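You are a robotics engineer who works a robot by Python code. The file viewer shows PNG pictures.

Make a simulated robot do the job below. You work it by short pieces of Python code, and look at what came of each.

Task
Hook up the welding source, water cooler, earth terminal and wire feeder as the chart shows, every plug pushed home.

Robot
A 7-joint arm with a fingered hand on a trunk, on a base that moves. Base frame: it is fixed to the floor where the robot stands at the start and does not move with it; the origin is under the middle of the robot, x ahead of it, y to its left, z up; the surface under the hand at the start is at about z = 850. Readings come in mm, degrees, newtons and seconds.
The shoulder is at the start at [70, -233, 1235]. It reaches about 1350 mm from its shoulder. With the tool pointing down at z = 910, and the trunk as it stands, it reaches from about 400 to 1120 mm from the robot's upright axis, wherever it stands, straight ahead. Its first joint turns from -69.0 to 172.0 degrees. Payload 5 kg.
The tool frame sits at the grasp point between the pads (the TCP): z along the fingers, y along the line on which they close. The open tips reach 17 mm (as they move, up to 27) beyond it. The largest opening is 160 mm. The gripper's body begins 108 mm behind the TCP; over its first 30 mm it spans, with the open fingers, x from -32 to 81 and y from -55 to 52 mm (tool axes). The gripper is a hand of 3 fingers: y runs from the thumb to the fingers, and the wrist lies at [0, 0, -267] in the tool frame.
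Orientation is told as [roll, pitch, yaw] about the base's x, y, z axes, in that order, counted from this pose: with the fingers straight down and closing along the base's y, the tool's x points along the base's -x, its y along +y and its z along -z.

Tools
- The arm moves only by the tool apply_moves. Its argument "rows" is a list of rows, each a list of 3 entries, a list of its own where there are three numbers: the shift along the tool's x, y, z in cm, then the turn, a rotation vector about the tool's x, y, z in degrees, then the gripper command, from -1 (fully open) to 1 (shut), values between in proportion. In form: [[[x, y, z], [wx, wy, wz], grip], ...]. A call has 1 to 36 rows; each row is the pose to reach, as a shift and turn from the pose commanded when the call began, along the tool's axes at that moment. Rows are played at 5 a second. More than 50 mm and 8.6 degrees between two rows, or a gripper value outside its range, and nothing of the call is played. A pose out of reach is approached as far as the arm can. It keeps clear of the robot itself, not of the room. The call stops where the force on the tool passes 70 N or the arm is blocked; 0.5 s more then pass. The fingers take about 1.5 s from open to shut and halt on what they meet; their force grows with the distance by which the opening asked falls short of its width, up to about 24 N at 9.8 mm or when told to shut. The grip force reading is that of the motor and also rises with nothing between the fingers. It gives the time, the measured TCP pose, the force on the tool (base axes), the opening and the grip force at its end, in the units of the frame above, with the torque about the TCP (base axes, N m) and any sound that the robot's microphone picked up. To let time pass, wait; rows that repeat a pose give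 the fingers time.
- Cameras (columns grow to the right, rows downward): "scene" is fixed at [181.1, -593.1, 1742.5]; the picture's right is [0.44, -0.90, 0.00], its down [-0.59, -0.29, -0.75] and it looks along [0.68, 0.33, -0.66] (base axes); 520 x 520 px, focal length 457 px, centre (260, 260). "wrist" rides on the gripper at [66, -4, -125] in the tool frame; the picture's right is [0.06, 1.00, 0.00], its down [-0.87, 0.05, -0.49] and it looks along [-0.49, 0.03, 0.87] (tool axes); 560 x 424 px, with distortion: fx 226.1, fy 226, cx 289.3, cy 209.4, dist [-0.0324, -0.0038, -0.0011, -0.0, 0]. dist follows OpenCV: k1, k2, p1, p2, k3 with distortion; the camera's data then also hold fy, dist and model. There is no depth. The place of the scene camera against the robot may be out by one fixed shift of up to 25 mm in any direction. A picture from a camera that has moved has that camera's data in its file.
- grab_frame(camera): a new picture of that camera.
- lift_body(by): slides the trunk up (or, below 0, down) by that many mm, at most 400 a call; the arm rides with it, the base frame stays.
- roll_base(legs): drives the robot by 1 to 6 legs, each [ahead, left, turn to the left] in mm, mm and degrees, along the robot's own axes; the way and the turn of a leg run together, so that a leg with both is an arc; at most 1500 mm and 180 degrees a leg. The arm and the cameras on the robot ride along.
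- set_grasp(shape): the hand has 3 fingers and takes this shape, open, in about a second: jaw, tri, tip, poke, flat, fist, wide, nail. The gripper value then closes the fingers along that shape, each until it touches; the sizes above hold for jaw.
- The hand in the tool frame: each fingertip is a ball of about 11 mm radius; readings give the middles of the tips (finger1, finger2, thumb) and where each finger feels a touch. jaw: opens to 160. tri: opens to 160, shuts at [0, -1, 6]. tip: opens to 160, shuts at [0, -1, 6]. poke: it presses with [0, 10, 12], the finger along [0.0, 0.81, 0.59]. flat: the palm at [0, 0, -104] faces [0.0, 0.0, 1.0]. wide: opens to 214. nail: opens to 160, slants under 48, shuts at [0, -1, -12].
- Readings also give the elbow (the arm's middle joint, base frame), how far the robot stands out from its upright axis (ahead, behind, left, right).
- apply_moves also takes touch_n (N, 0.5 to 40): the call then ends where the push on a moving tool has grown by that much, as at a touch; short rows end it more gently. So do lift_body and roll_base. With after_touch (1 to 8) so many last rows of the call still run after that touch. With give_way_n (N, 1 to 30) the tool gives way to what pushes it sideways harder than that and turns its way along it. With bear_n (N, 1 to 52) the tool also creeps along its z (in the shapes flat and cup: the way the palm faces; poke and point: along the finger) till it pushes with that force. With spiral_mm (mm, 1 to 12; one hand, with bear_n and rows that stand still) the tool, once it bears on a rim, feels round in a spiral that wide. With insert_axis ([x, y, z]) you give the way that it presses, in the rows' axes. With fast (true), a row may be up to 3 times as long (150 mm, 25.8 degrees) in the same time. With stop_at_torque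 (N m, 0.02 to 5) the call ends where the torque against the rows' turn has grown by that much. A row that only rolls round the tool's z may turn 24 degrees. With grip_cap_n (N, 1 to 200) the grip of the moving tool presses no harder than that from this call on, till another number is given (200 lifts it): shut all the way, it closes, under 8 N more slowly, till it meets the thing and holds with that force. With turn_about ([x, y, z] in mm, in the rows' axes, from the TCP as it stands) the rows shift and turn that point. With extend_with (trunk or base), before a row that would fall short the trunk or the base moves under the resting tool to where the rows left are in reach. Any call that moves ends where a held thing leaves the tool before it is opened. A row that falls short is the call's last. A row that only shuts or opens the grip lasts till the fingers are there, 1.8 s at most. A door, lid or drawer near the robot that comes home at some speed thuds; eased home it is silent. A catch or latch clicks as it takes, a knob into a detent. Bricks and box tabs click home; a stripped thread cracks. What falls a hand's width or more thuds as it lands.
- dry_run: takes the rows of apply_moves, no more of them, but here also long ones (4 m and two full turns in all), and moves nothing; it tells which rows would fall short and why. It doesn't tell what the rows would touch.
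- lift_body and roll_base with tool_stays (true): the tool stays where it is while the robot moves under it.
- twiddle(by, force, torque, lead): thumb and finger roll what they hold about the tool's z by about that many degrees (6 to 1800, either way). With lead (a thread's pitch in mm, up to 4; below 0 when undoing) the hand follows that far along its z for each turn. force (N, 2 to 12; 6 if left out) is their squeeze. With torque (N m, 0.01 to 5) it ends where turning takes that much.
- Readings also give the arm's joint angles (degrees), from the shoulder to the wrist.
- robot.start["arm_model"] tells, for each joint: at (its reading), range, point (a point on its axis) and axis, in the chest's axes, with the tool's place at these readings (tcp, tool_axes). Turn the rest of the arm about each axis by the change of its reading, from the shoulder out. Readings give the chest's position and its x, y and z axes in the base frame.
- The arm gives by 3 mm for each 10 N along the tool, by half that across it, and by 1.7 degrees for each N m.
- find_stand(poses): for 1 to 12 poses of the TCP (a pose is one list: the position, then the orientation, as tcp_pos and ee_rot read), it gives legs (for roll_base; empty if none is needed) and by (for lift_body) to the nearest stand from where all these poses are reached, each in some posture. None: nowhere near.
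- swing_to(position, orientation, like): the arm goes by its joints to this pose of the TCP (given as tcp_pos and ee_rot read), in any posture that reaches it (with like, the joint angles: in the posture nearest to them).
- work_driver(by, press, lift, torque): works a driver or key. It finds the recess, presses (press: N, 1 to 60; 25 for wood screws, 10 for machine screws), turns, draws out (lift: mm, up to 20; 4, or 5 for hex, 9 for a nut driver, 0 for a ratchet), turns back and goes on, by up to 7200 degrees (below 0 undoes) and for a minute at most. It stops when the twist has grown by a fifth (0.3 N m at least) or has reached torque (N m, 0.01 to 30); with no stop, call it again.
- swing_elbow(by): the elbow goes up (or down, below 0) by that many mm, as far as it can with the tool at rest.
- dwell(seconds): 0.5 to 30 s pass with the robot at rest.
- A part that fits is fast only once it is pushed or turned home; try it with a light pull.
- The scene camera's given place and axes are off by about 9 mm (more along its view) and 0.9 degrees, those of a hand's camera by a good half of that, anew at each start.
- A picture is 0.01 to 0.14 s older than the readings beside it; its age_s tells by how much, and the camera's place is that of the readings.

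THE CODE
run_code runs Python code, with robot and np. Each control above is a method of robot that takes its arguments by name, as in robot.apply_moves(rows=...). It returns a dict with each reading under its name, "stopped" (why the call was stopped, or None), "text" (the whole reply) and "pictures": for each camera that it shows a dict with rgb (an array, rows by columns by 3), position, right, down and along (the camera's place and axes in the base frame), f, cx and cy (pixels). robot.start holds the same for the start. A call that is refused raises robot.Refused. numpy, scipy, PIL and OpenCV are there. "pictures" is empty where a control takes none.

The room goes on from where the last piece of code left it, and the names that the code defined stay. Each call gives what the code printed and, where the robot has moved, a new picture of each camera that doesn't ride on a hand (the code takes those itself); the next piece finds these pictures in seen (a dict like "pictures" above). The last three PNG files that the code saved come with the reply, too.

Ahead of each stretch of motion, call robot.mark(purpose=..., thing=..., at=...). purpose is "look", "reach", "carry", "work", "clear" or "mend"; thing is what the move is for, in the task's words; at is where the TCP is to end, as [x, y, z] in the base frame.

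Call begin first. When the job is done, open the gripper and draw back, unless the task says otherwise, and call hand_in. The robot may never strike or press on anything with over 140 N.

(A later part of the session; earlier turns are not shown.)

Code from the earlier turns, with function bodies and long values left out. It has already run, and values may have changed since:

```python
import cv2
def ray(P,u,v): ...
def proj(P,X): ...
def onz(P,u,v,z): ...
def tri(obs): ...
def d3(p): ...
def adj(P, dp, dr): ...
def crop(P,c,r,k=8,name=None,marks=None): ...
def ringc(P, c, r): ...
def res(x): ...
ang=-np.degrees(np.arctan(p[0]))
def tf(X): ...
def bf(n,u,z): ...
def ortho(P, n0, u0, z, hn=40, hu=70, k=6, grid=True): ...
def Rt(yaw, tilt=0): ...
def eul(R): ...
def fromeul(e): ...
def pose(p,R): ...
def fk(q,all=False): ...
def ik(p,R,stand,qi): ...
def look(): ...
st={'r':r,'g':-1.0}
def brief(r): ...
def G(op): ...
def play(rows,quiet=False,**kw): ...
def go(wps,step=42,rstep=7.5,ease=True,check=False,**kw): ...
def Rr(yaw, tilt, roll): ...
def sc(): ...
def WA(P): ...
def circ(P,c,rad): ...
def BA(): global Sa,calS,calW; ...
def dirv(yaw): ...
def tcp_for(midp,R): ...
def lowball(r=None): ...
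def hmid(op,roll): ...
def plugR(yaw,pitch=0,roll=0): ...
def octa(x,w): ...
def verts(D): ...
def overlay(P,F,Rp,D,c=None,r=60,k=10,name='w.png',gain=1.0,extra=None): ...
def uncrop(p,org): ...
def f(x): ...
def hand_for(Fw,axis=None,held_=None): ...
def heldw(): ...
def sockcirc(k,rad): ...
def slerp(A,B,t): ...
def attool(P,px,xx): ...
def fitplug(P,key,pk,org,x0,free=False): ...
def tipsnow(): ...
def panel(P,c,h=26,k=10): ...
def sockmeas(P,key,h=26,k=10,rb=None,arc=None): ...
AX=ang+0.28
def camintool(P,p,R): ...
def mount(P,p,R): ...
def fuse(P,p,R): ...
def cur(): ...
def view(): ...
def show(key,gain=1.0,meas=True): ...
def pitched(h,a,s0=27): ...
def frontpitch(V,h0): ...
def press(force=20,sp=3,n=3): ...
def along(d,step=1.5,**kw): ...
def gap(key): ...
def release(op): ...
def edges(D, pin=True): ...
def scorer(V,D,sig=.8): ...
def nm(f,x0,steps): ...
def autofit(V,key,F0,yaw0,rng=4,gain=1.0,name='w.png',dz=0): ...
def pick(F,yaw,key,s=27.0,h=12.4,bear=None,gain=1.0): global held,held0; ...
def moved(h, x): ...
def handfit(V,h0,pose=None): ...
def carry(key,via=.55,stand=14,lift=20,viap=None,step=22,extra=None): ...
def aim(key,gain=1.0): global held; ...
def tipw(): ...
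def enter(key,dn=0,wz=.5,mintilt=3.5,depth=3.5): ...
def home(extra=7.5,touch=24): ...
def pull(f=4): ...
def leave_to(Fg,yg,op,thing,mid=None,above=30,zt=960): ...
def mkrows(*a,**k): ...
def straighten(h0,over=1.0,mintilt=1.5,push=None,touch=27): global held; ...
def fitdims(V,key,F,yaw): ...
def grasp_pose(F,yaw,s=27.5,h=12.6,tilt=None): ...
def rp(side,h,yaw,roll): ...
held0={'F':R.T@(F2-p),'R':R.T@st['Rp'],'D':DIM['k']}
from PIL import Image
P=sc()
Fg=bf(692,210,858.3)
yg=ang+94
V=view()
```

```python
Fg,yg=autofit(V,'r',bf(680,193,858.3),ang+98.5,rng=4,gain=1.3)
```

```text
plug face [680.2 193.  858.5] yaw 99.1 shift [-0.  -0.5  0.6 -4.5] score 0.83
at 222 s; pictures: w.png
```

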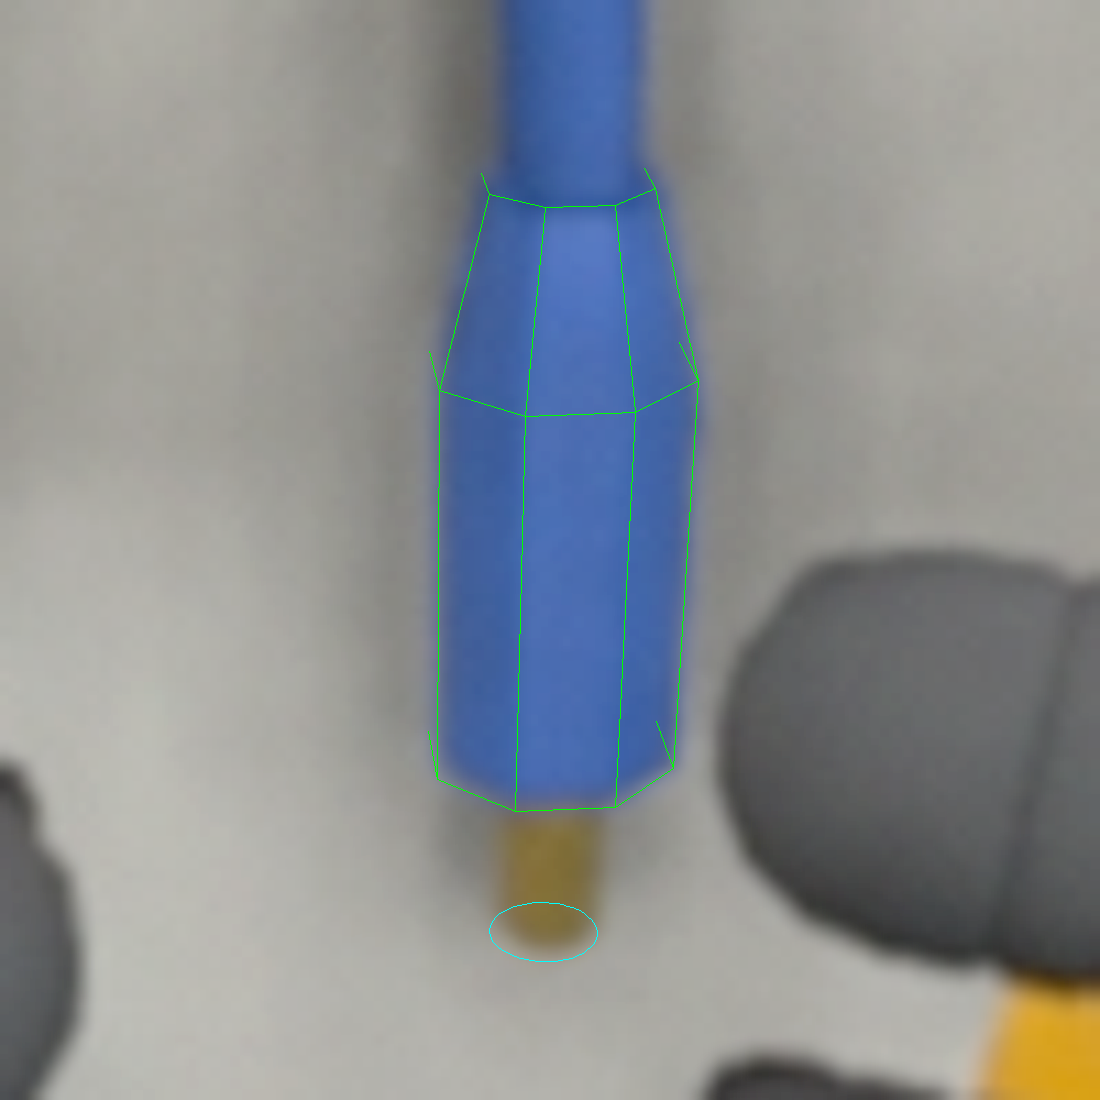

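```python
st['thing']='blue water hose plug to cooler SUPPLY'
pick(Fg,yg,'r',s=26.3,h=11.6,bear=4,gain=1.3)
ok=st['r']['gripper_force']>19 and abs(held0['F'][1])<3 and abs(held0['R'][1,0])<.12 and -9<held0['F'][2]<-3.5
print(ok)
if ok:
    carry('sup',via=.3,lift=25,viap=bf(745,180,922),extra=lambda R,Re:[(bf(850,155,935),slerp(R,Re,.78)),(bf(912,137,917),Re)],step=24)
    aim('sup',gain=1.3)
```

```text
t 226.4 nuz [684.8 168.8 849.2] rot [-0.2, -5.0, 83.8] F nuz [0.6 0.3 2.5] T [-0.02, -0.01, -0.02] open 9.8 gf 23.7 stopped None
    mean force: [0.09, -0.23, 3.15]
    fingertips: [[14.6, 12.4, -13.2], [-14.8, 14.0, -12.6], [0.2, -17.4, -13.9]]
    touch: [[14.3, 6.0, -10.9], [-15.6, 5.5, -11.9], [-0.2, -9.2, -12.5]]
    joint angles: [76.3, 47.6, -117.4, 123.7, -56.9, -27.0, -15.4]
    joints allow a turn about the tool's z of: [190.0, -160.0]
[[674.9 151.3 861. ]
 [668.8 180.1 863. ]
 [702.1 170.  863.1]]
plug face [684.2 191.8 858.4] yaw 95.8 shift [-1.7 -2.5 -3.3 -2.2] score 0.86
in hand [-23.7  -3.2  -7.2] [-57.  -3.   5.]
False
at 227 s; pictures: scene, w.png
```

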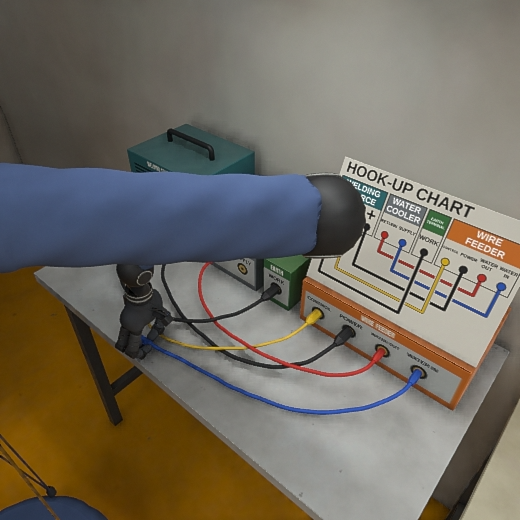

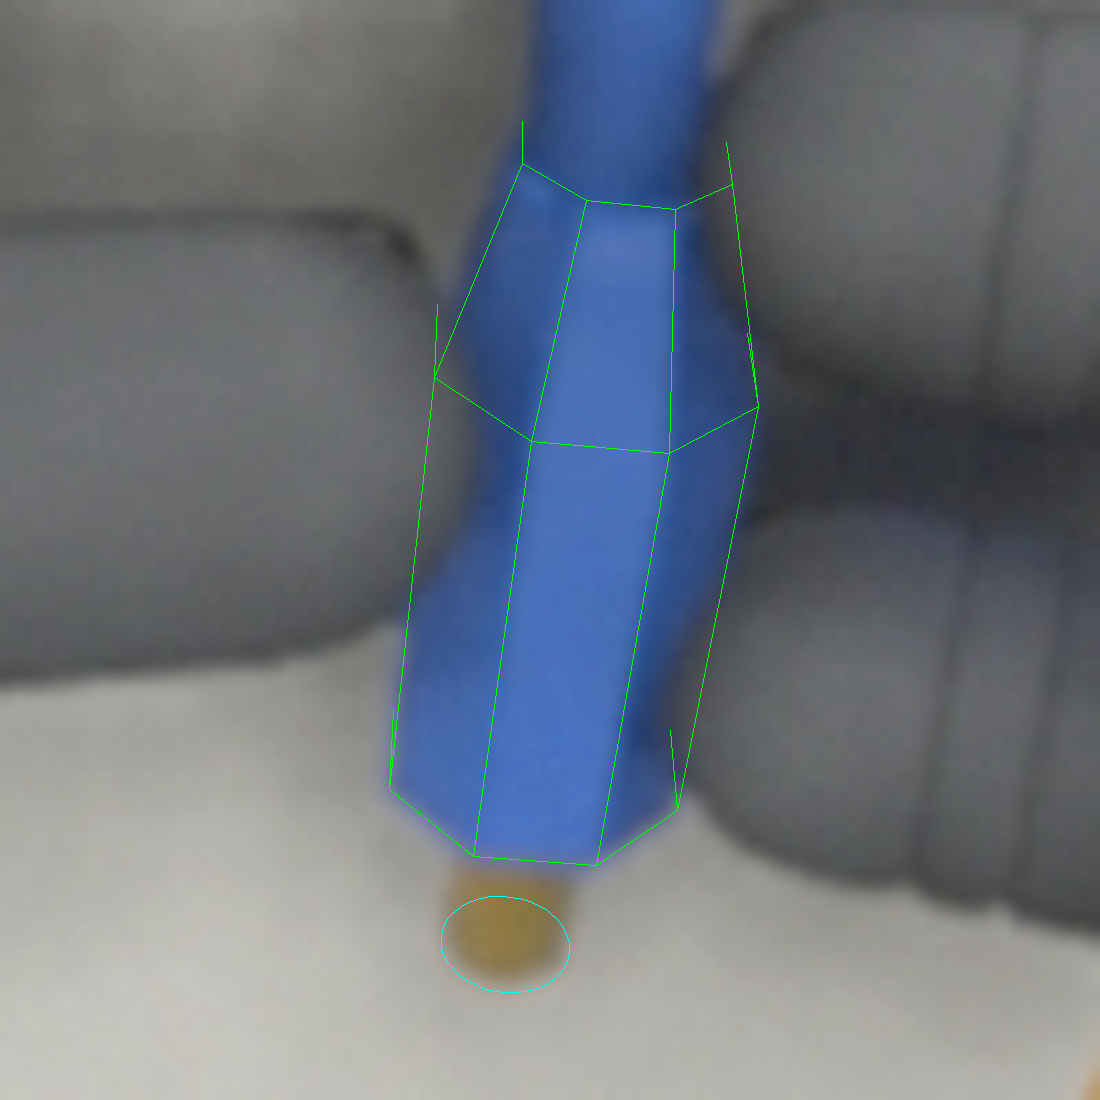

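```python
carry('sup',via=.3,lift=25,viap=bf(745,180,922),extra=lambda R,Re:[(bf(850,155,935),slerp(R,Re,.78)),(bf(912,137,917),Re)],step=24)
aim('sup',gain=1.3)
Image.fromarray(st['V']['rgb']).save('a.png')
```

```text
t 230.4 nuz [946.4 136.8 900.4] rot [0.1, -4.9, -11.5] F nuz [-0.3  0.5 -0.9] T [-0.02, -0.04, -0.01] open 9.1 gf 23.7 stopped None
    fingertips: [[15.3, 12.8, -12.6], [-14.8, 14.0, -12.6], [0.2, -17.4, -13.9]]
    touch: [[14.0, 4.6, -12.5], [-15.2, 6.3, -10.7], [0.5, -8.6, -12.9]]
    joint angles: [80.7, 46.7, -106.7, 100.3, -65.7, -15.1, 62.9]
    joints allow a turn about the tool's z of: [110.0, -240.0]
pitch,slide,side,yaw,roll,lift [-1.7  0.6 -0.4  0.8 -2.3  0.1] 0.91
sup du,dz -0.67 -0.15 r 12.73 43
tip to socket (map) [14.7 -0.4  1.6] (picture) [14.7 -1.1  1.5] axis [57.3  1.2 -1.8]
at 231 s; pictures: scene, w.png, a.png
```

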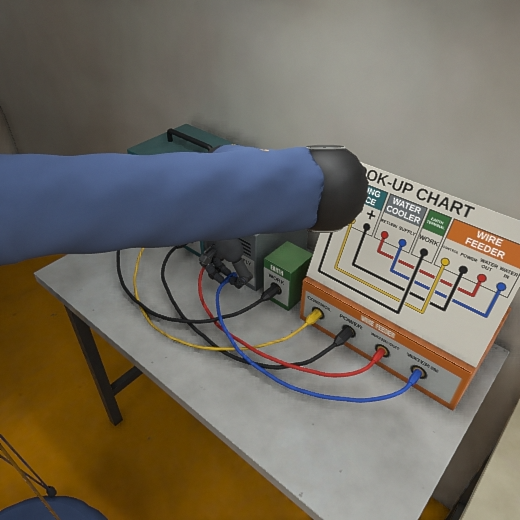

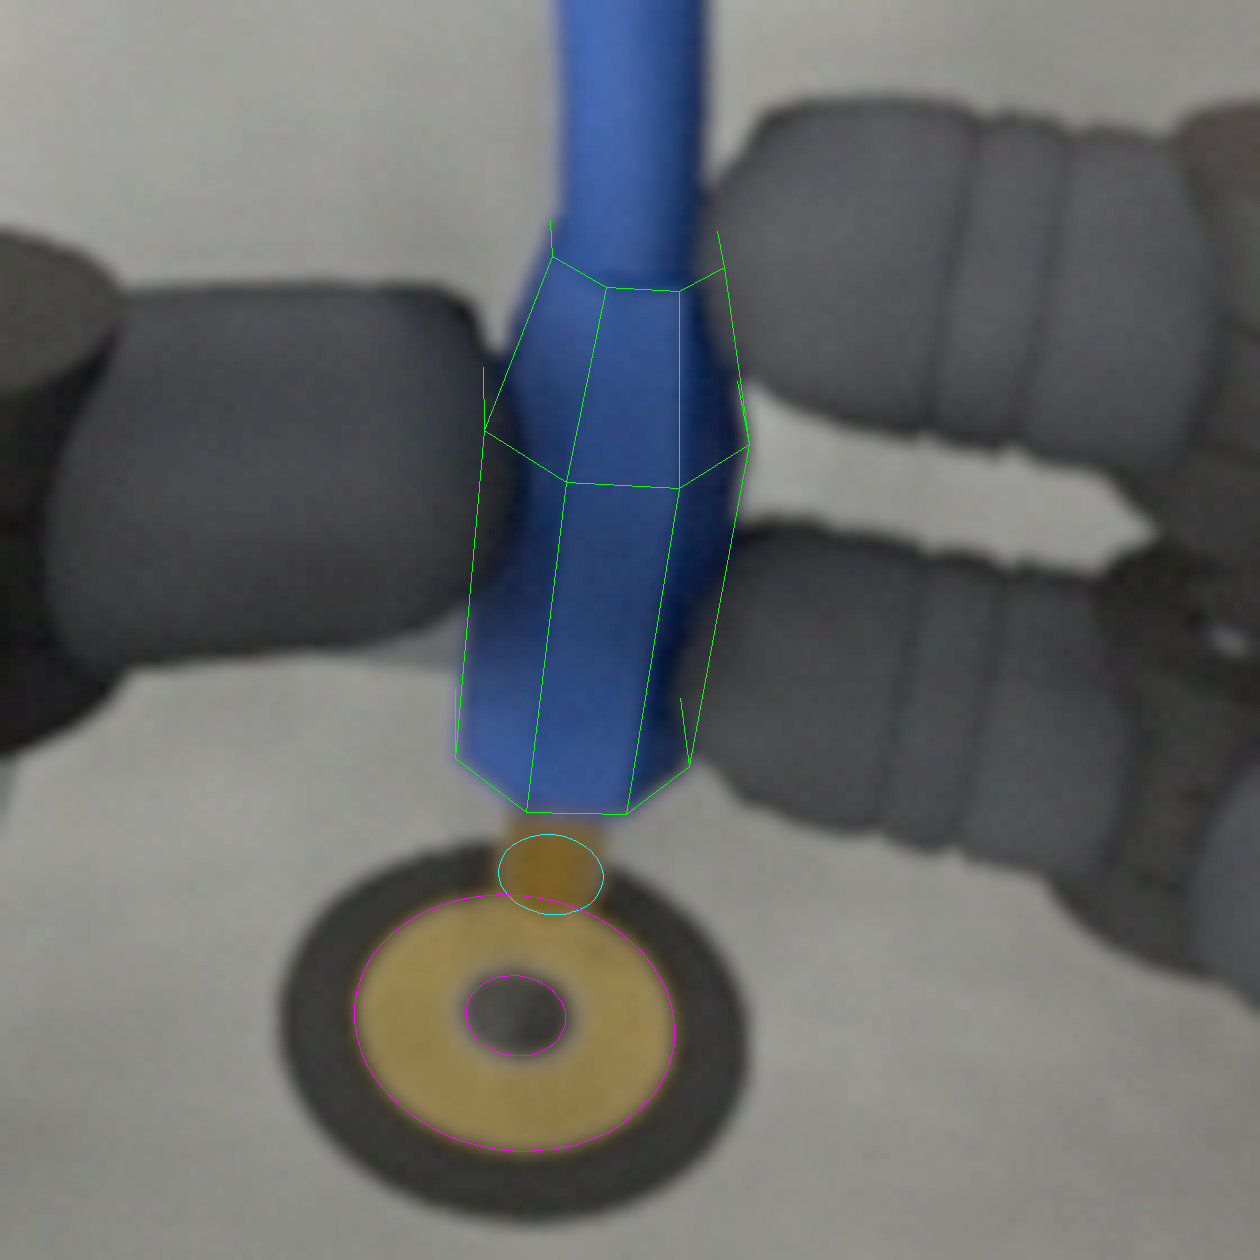

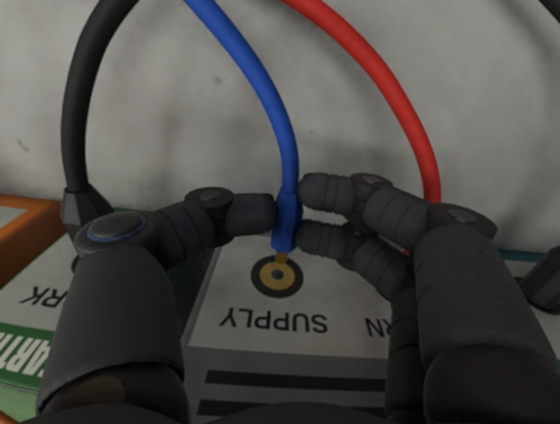

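```python
if enter('sup',dn=0,wz=.4,mintilt=5):
    s_=home(extra=8,touch=28);print('snapped',s_)
    if s_: pull(6)
```

```text
t 232.1 nuz [965.4 136.7 900.9] rot [-0.1, -6.6, -12.7] F nuz [-3.8  0.1 -1.2] T [0.0, 0.03, 0.0] open 9.2 gf 24.3 stopped None
    fingertips: [[15.3, 12.8, -12.6], [-14.8, 14.0, -12.6], [0.2, -17.4, -13.9]]
    touch: [[13.4, 5.1, -12.1], [-14.9, 7.5, -11.2], [-0.1, -9.5, -14.1]]
    joint angles: [81.2, 46.3, -107.3, 99.0, -64.5, -16.1, 63.3]
    joints allow a turn about the tool's z of: [110.0, -240.0]
tip depth [ 3.5  0.6 -0.5]
t 234.1 nuz [979.2 136.1 898.8] rot [-0.1, -6.7, -12.6] F nuz [-24.4  -1.7   2.3] T [-0.05, -0.22, 0.03] open 9.3 gf 23.8 stopped None
    fingertips: [[15.3, 12.8, -12.6], [-14.8, 14.0, -12.6], [0.2, -17.4, -13.9]]
    touch: [[13.9, 4.7, -12.8], [-14.1, 7.2, -10.9], [-0.1, -10.0, -12.9]]
    joint angles: [81.0, 45.6, -107.0, 96.8, -64.4, -15.2, 61.7]
    joints allow a turn about the tool's z of: [110.0, -240.0]
    heard: snap
face gap -1.783488074866554
snapped True
t 235.2 nuz [976.5 136.9 900.8] rot [-0.1, -6.7, -12.7] F nuz [ 3.2  0.4 -0.8] T [0.0, 0.06, 0.01] open 9.0 gf 23.8 stopped None
    fingertips: [[15.3, 12.8, -12.6], [-14.8, 14.0, -12.6], [0.2, -17.4, -13.9]]
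    touch: [[13.5, 5.2, -13.0], [-15.3, 7.2, -9.7], [-0.1, -9.1, -12.8]]
    joint angles: [81.0, 46.0, -106.7, 97.6, -64.6, -15.6, 62.2]
    joints allow a turn about the tool's z of: [110.0, -240.0]
at 235 s; pictures: scene, w.png, c.png
```

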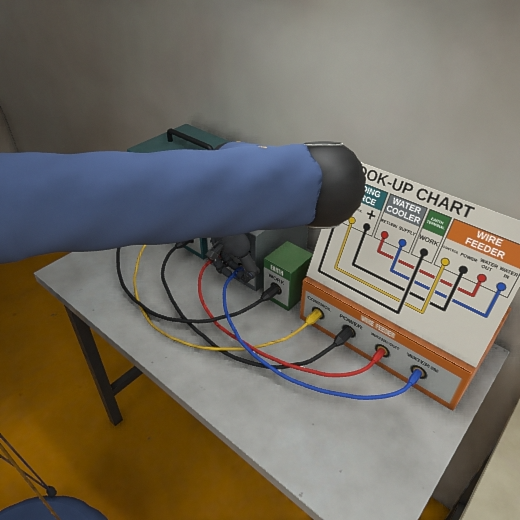

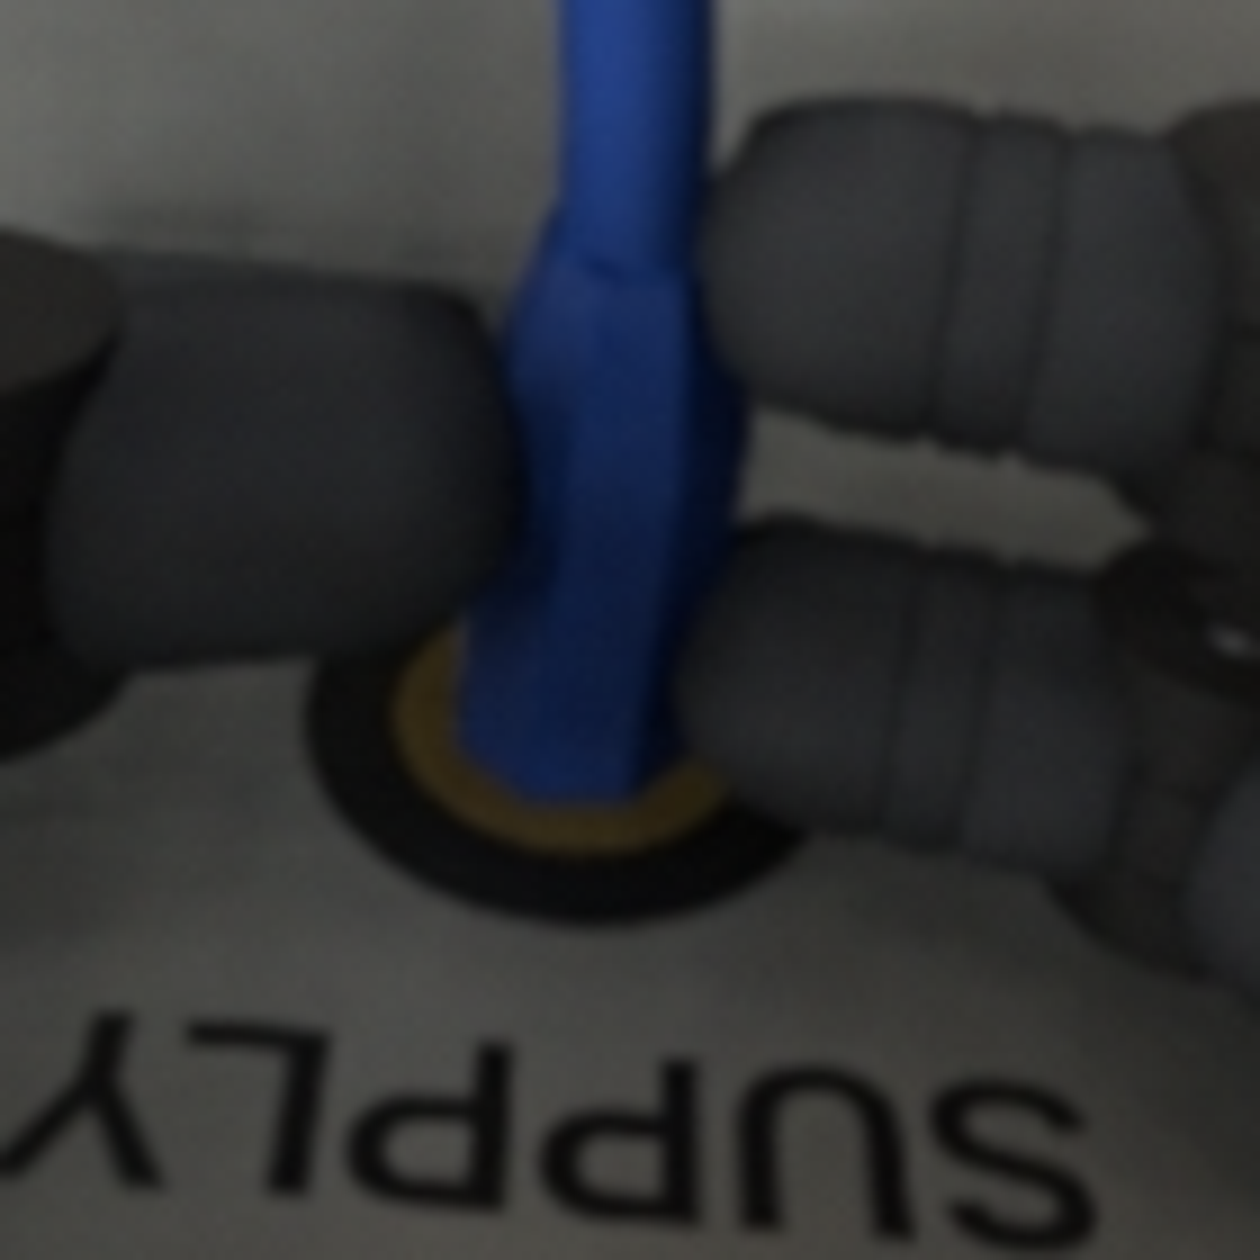

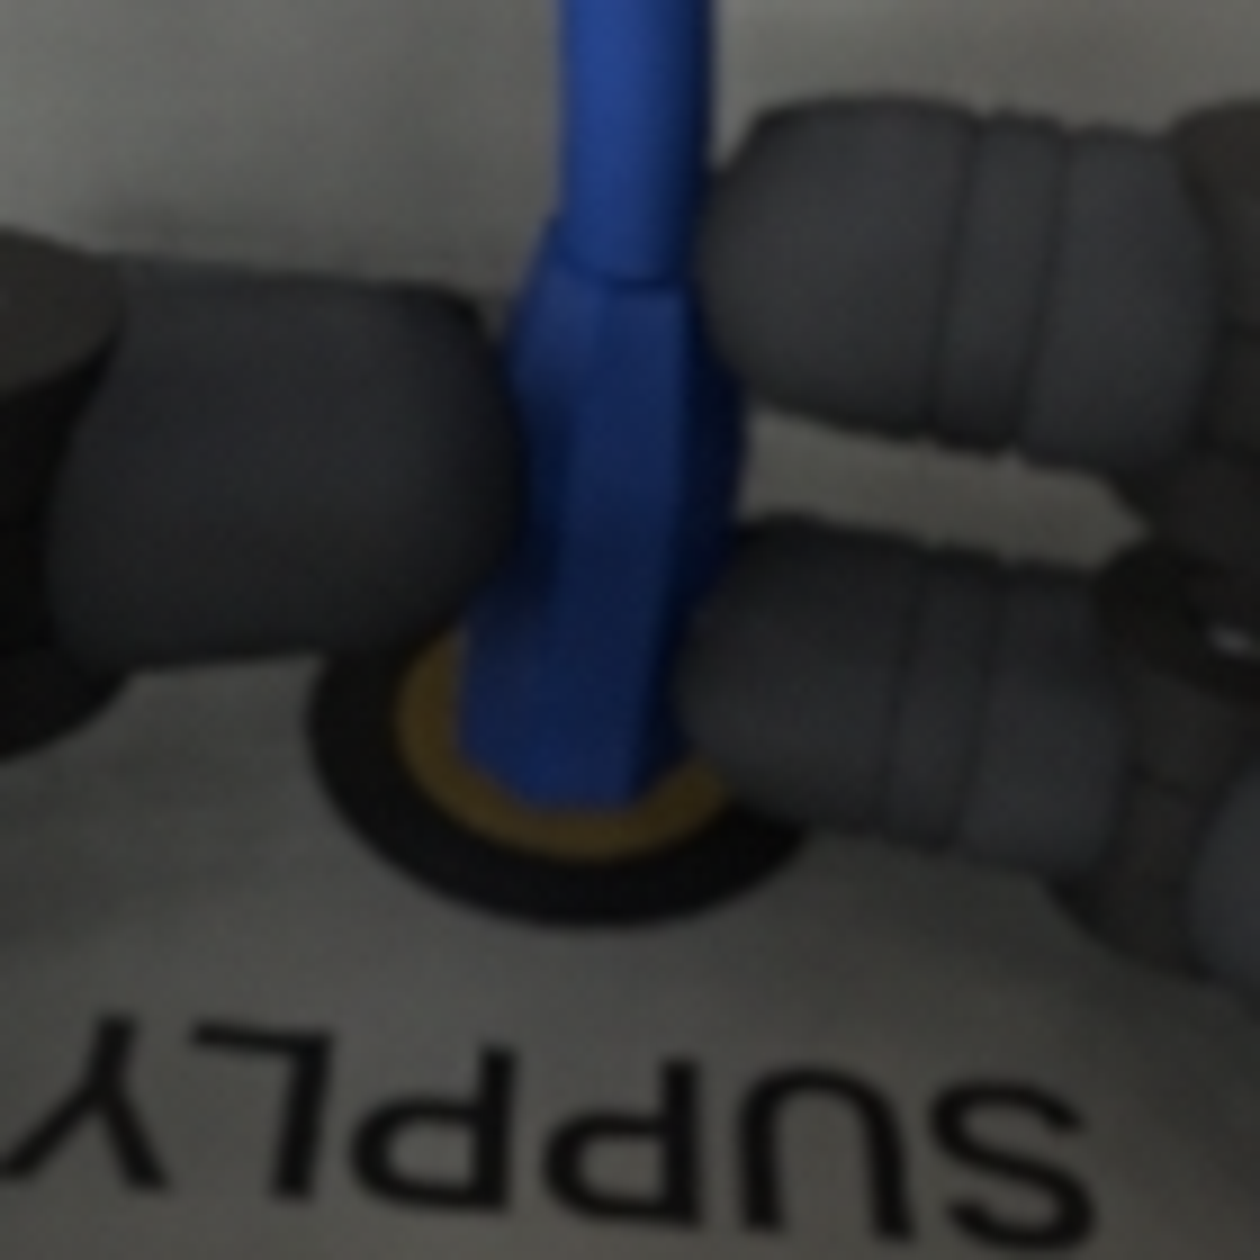

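```python
release(30)
p,R=cur();pe=bf(710,110,1070);Re=Rt(AX,14)
robot.mark(purpose='clear',thing='hooked-up leads and units',at=pe.round().tolist())
rows=mkrows([(p+bf(-14,0,38),R,G(30)),(bf(880,130,990),slerp(R,Re,.35),G(60)),(pe,Re,-1.0)],step=36)
d=robot.dry_run(rows=rows);print(d['text'])
if 'every row is in reach' in d['text']:
    play(rows)
    V=view();Image.fromarray(cv2.resize(V['rgb'],None,fx=2.4,fy=2.4,interpolation=cv2.INTER_CUBIC)).save('a.png')
    P=sc();Image.fromarray(cv2.resize(P['rgb'][110:440,90:520],None,fx=3,fy=3,interpolation=cv2.INTER_CUBIC)).save('b.png')
```

```text
every row is in reach
fingertips at the last pose, as now bent (base frame): [[704.0, -49.0, 1078.0], [732.0, -56.0, 1085.0], [704.0, -105.0, 1082.0]]
t 238.8 nuz [ 711.9  110.  1069.6] rot [-0.1, -14.1, -14.7] F nuz [0.2 0.1 0.2] T [0.03, 0.0, 0.02] open 143.8 gf 0.0 stopped None
    fingertips: [[14.9, 87.0, 6.8], [-15.3, 87.4, 7.8], [0.3, -87.9, 5.4]]
    joint angles: [110.9, 46.4, -133.2, 144.5, -65.6, -26.8, 104.8]
    joints allow a turn about the tool's z of: [60.0, -270.0]
at 239 s; pictures: scene, a.png, b.png
```

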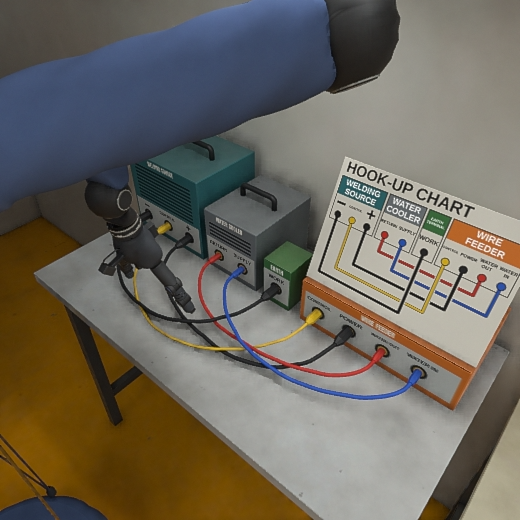

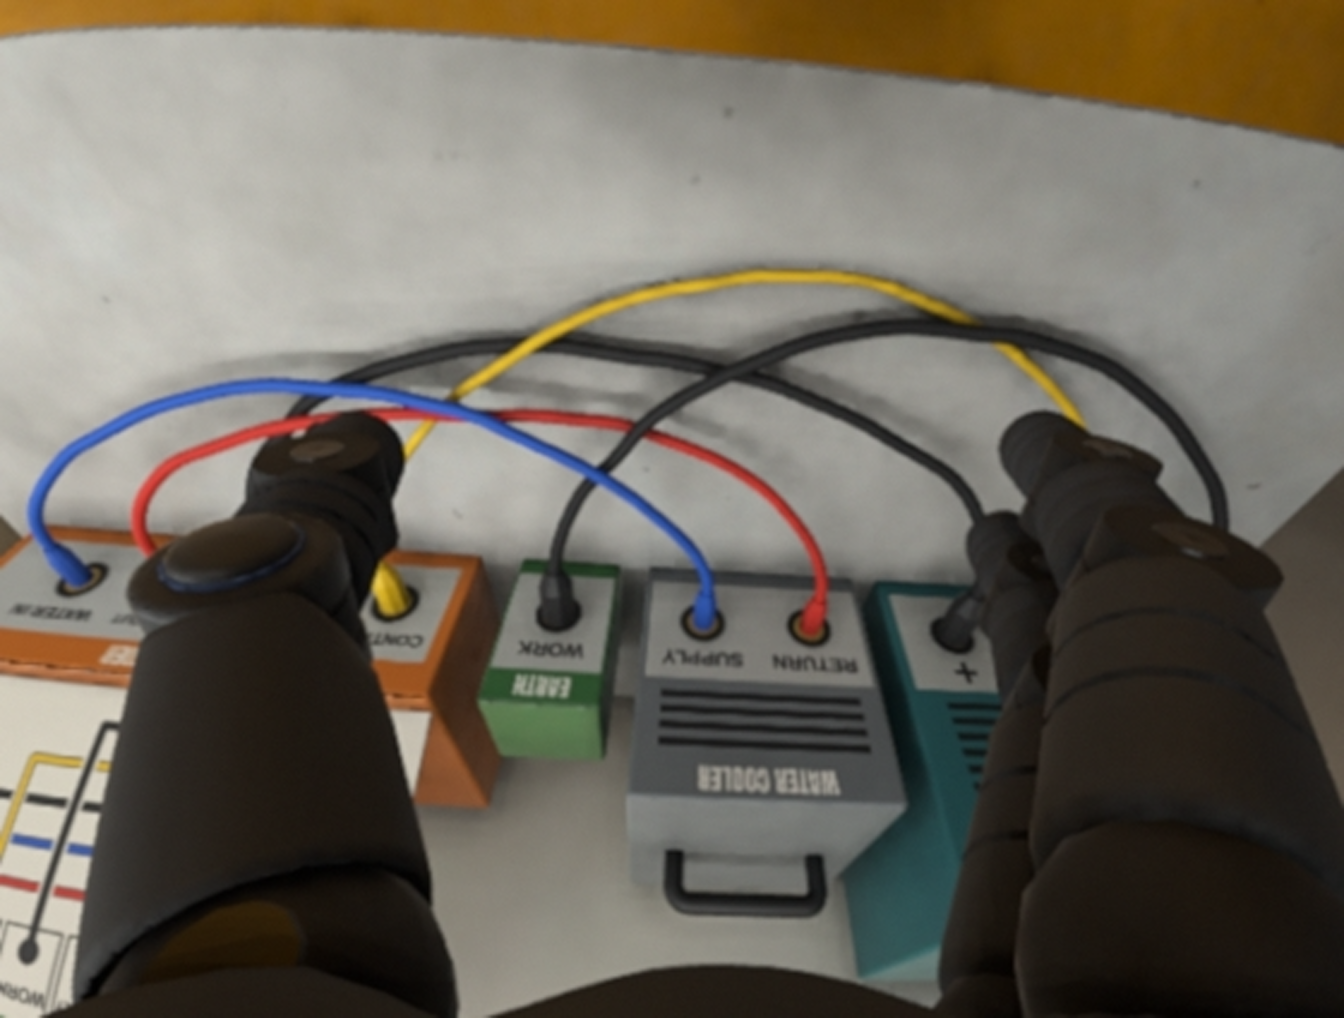

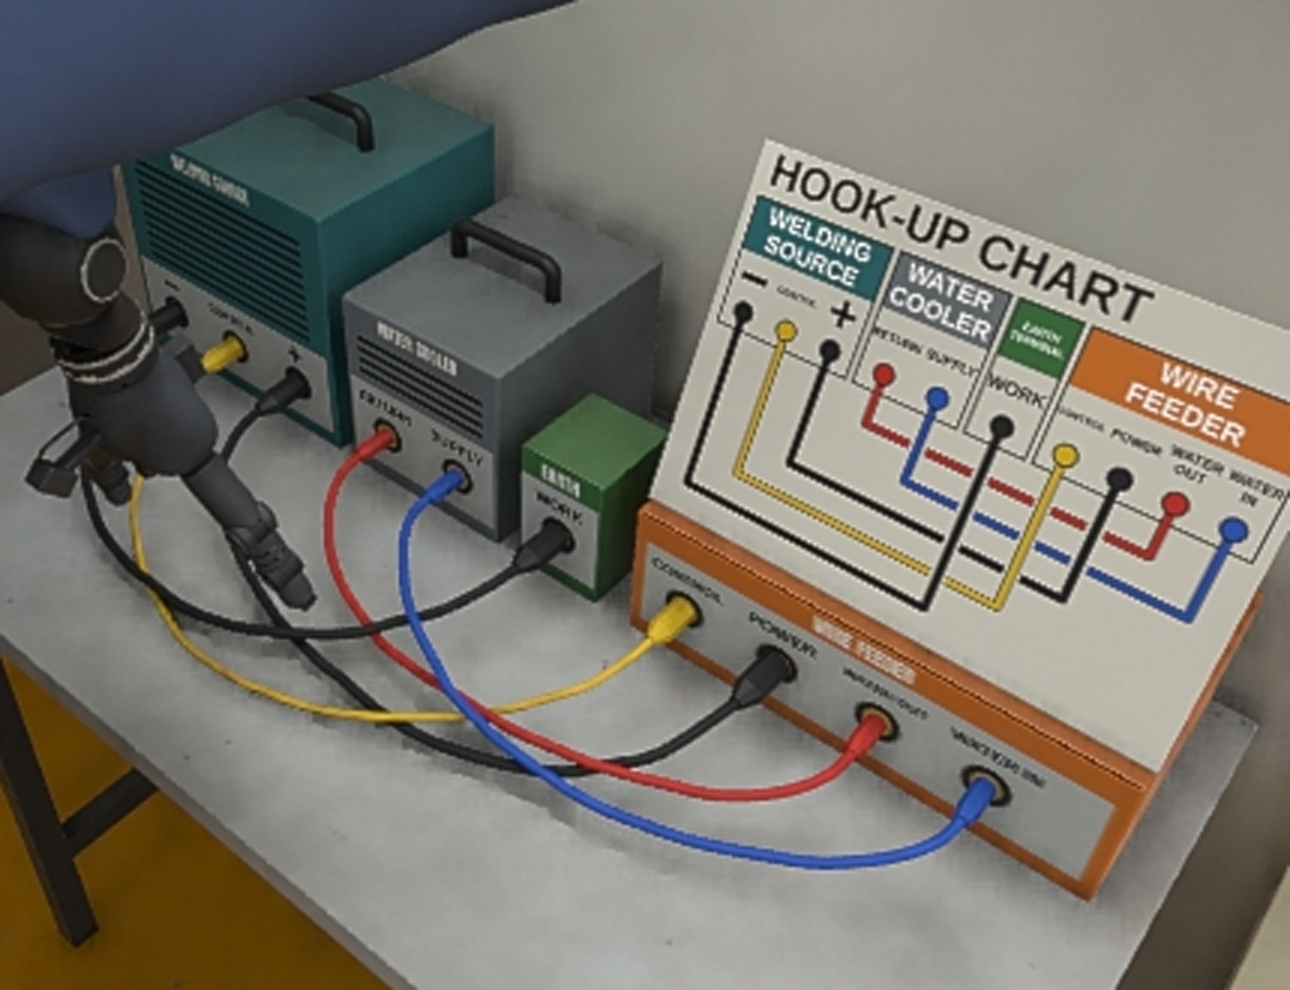

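Request:
hand_in()

```text
Handed in.
```

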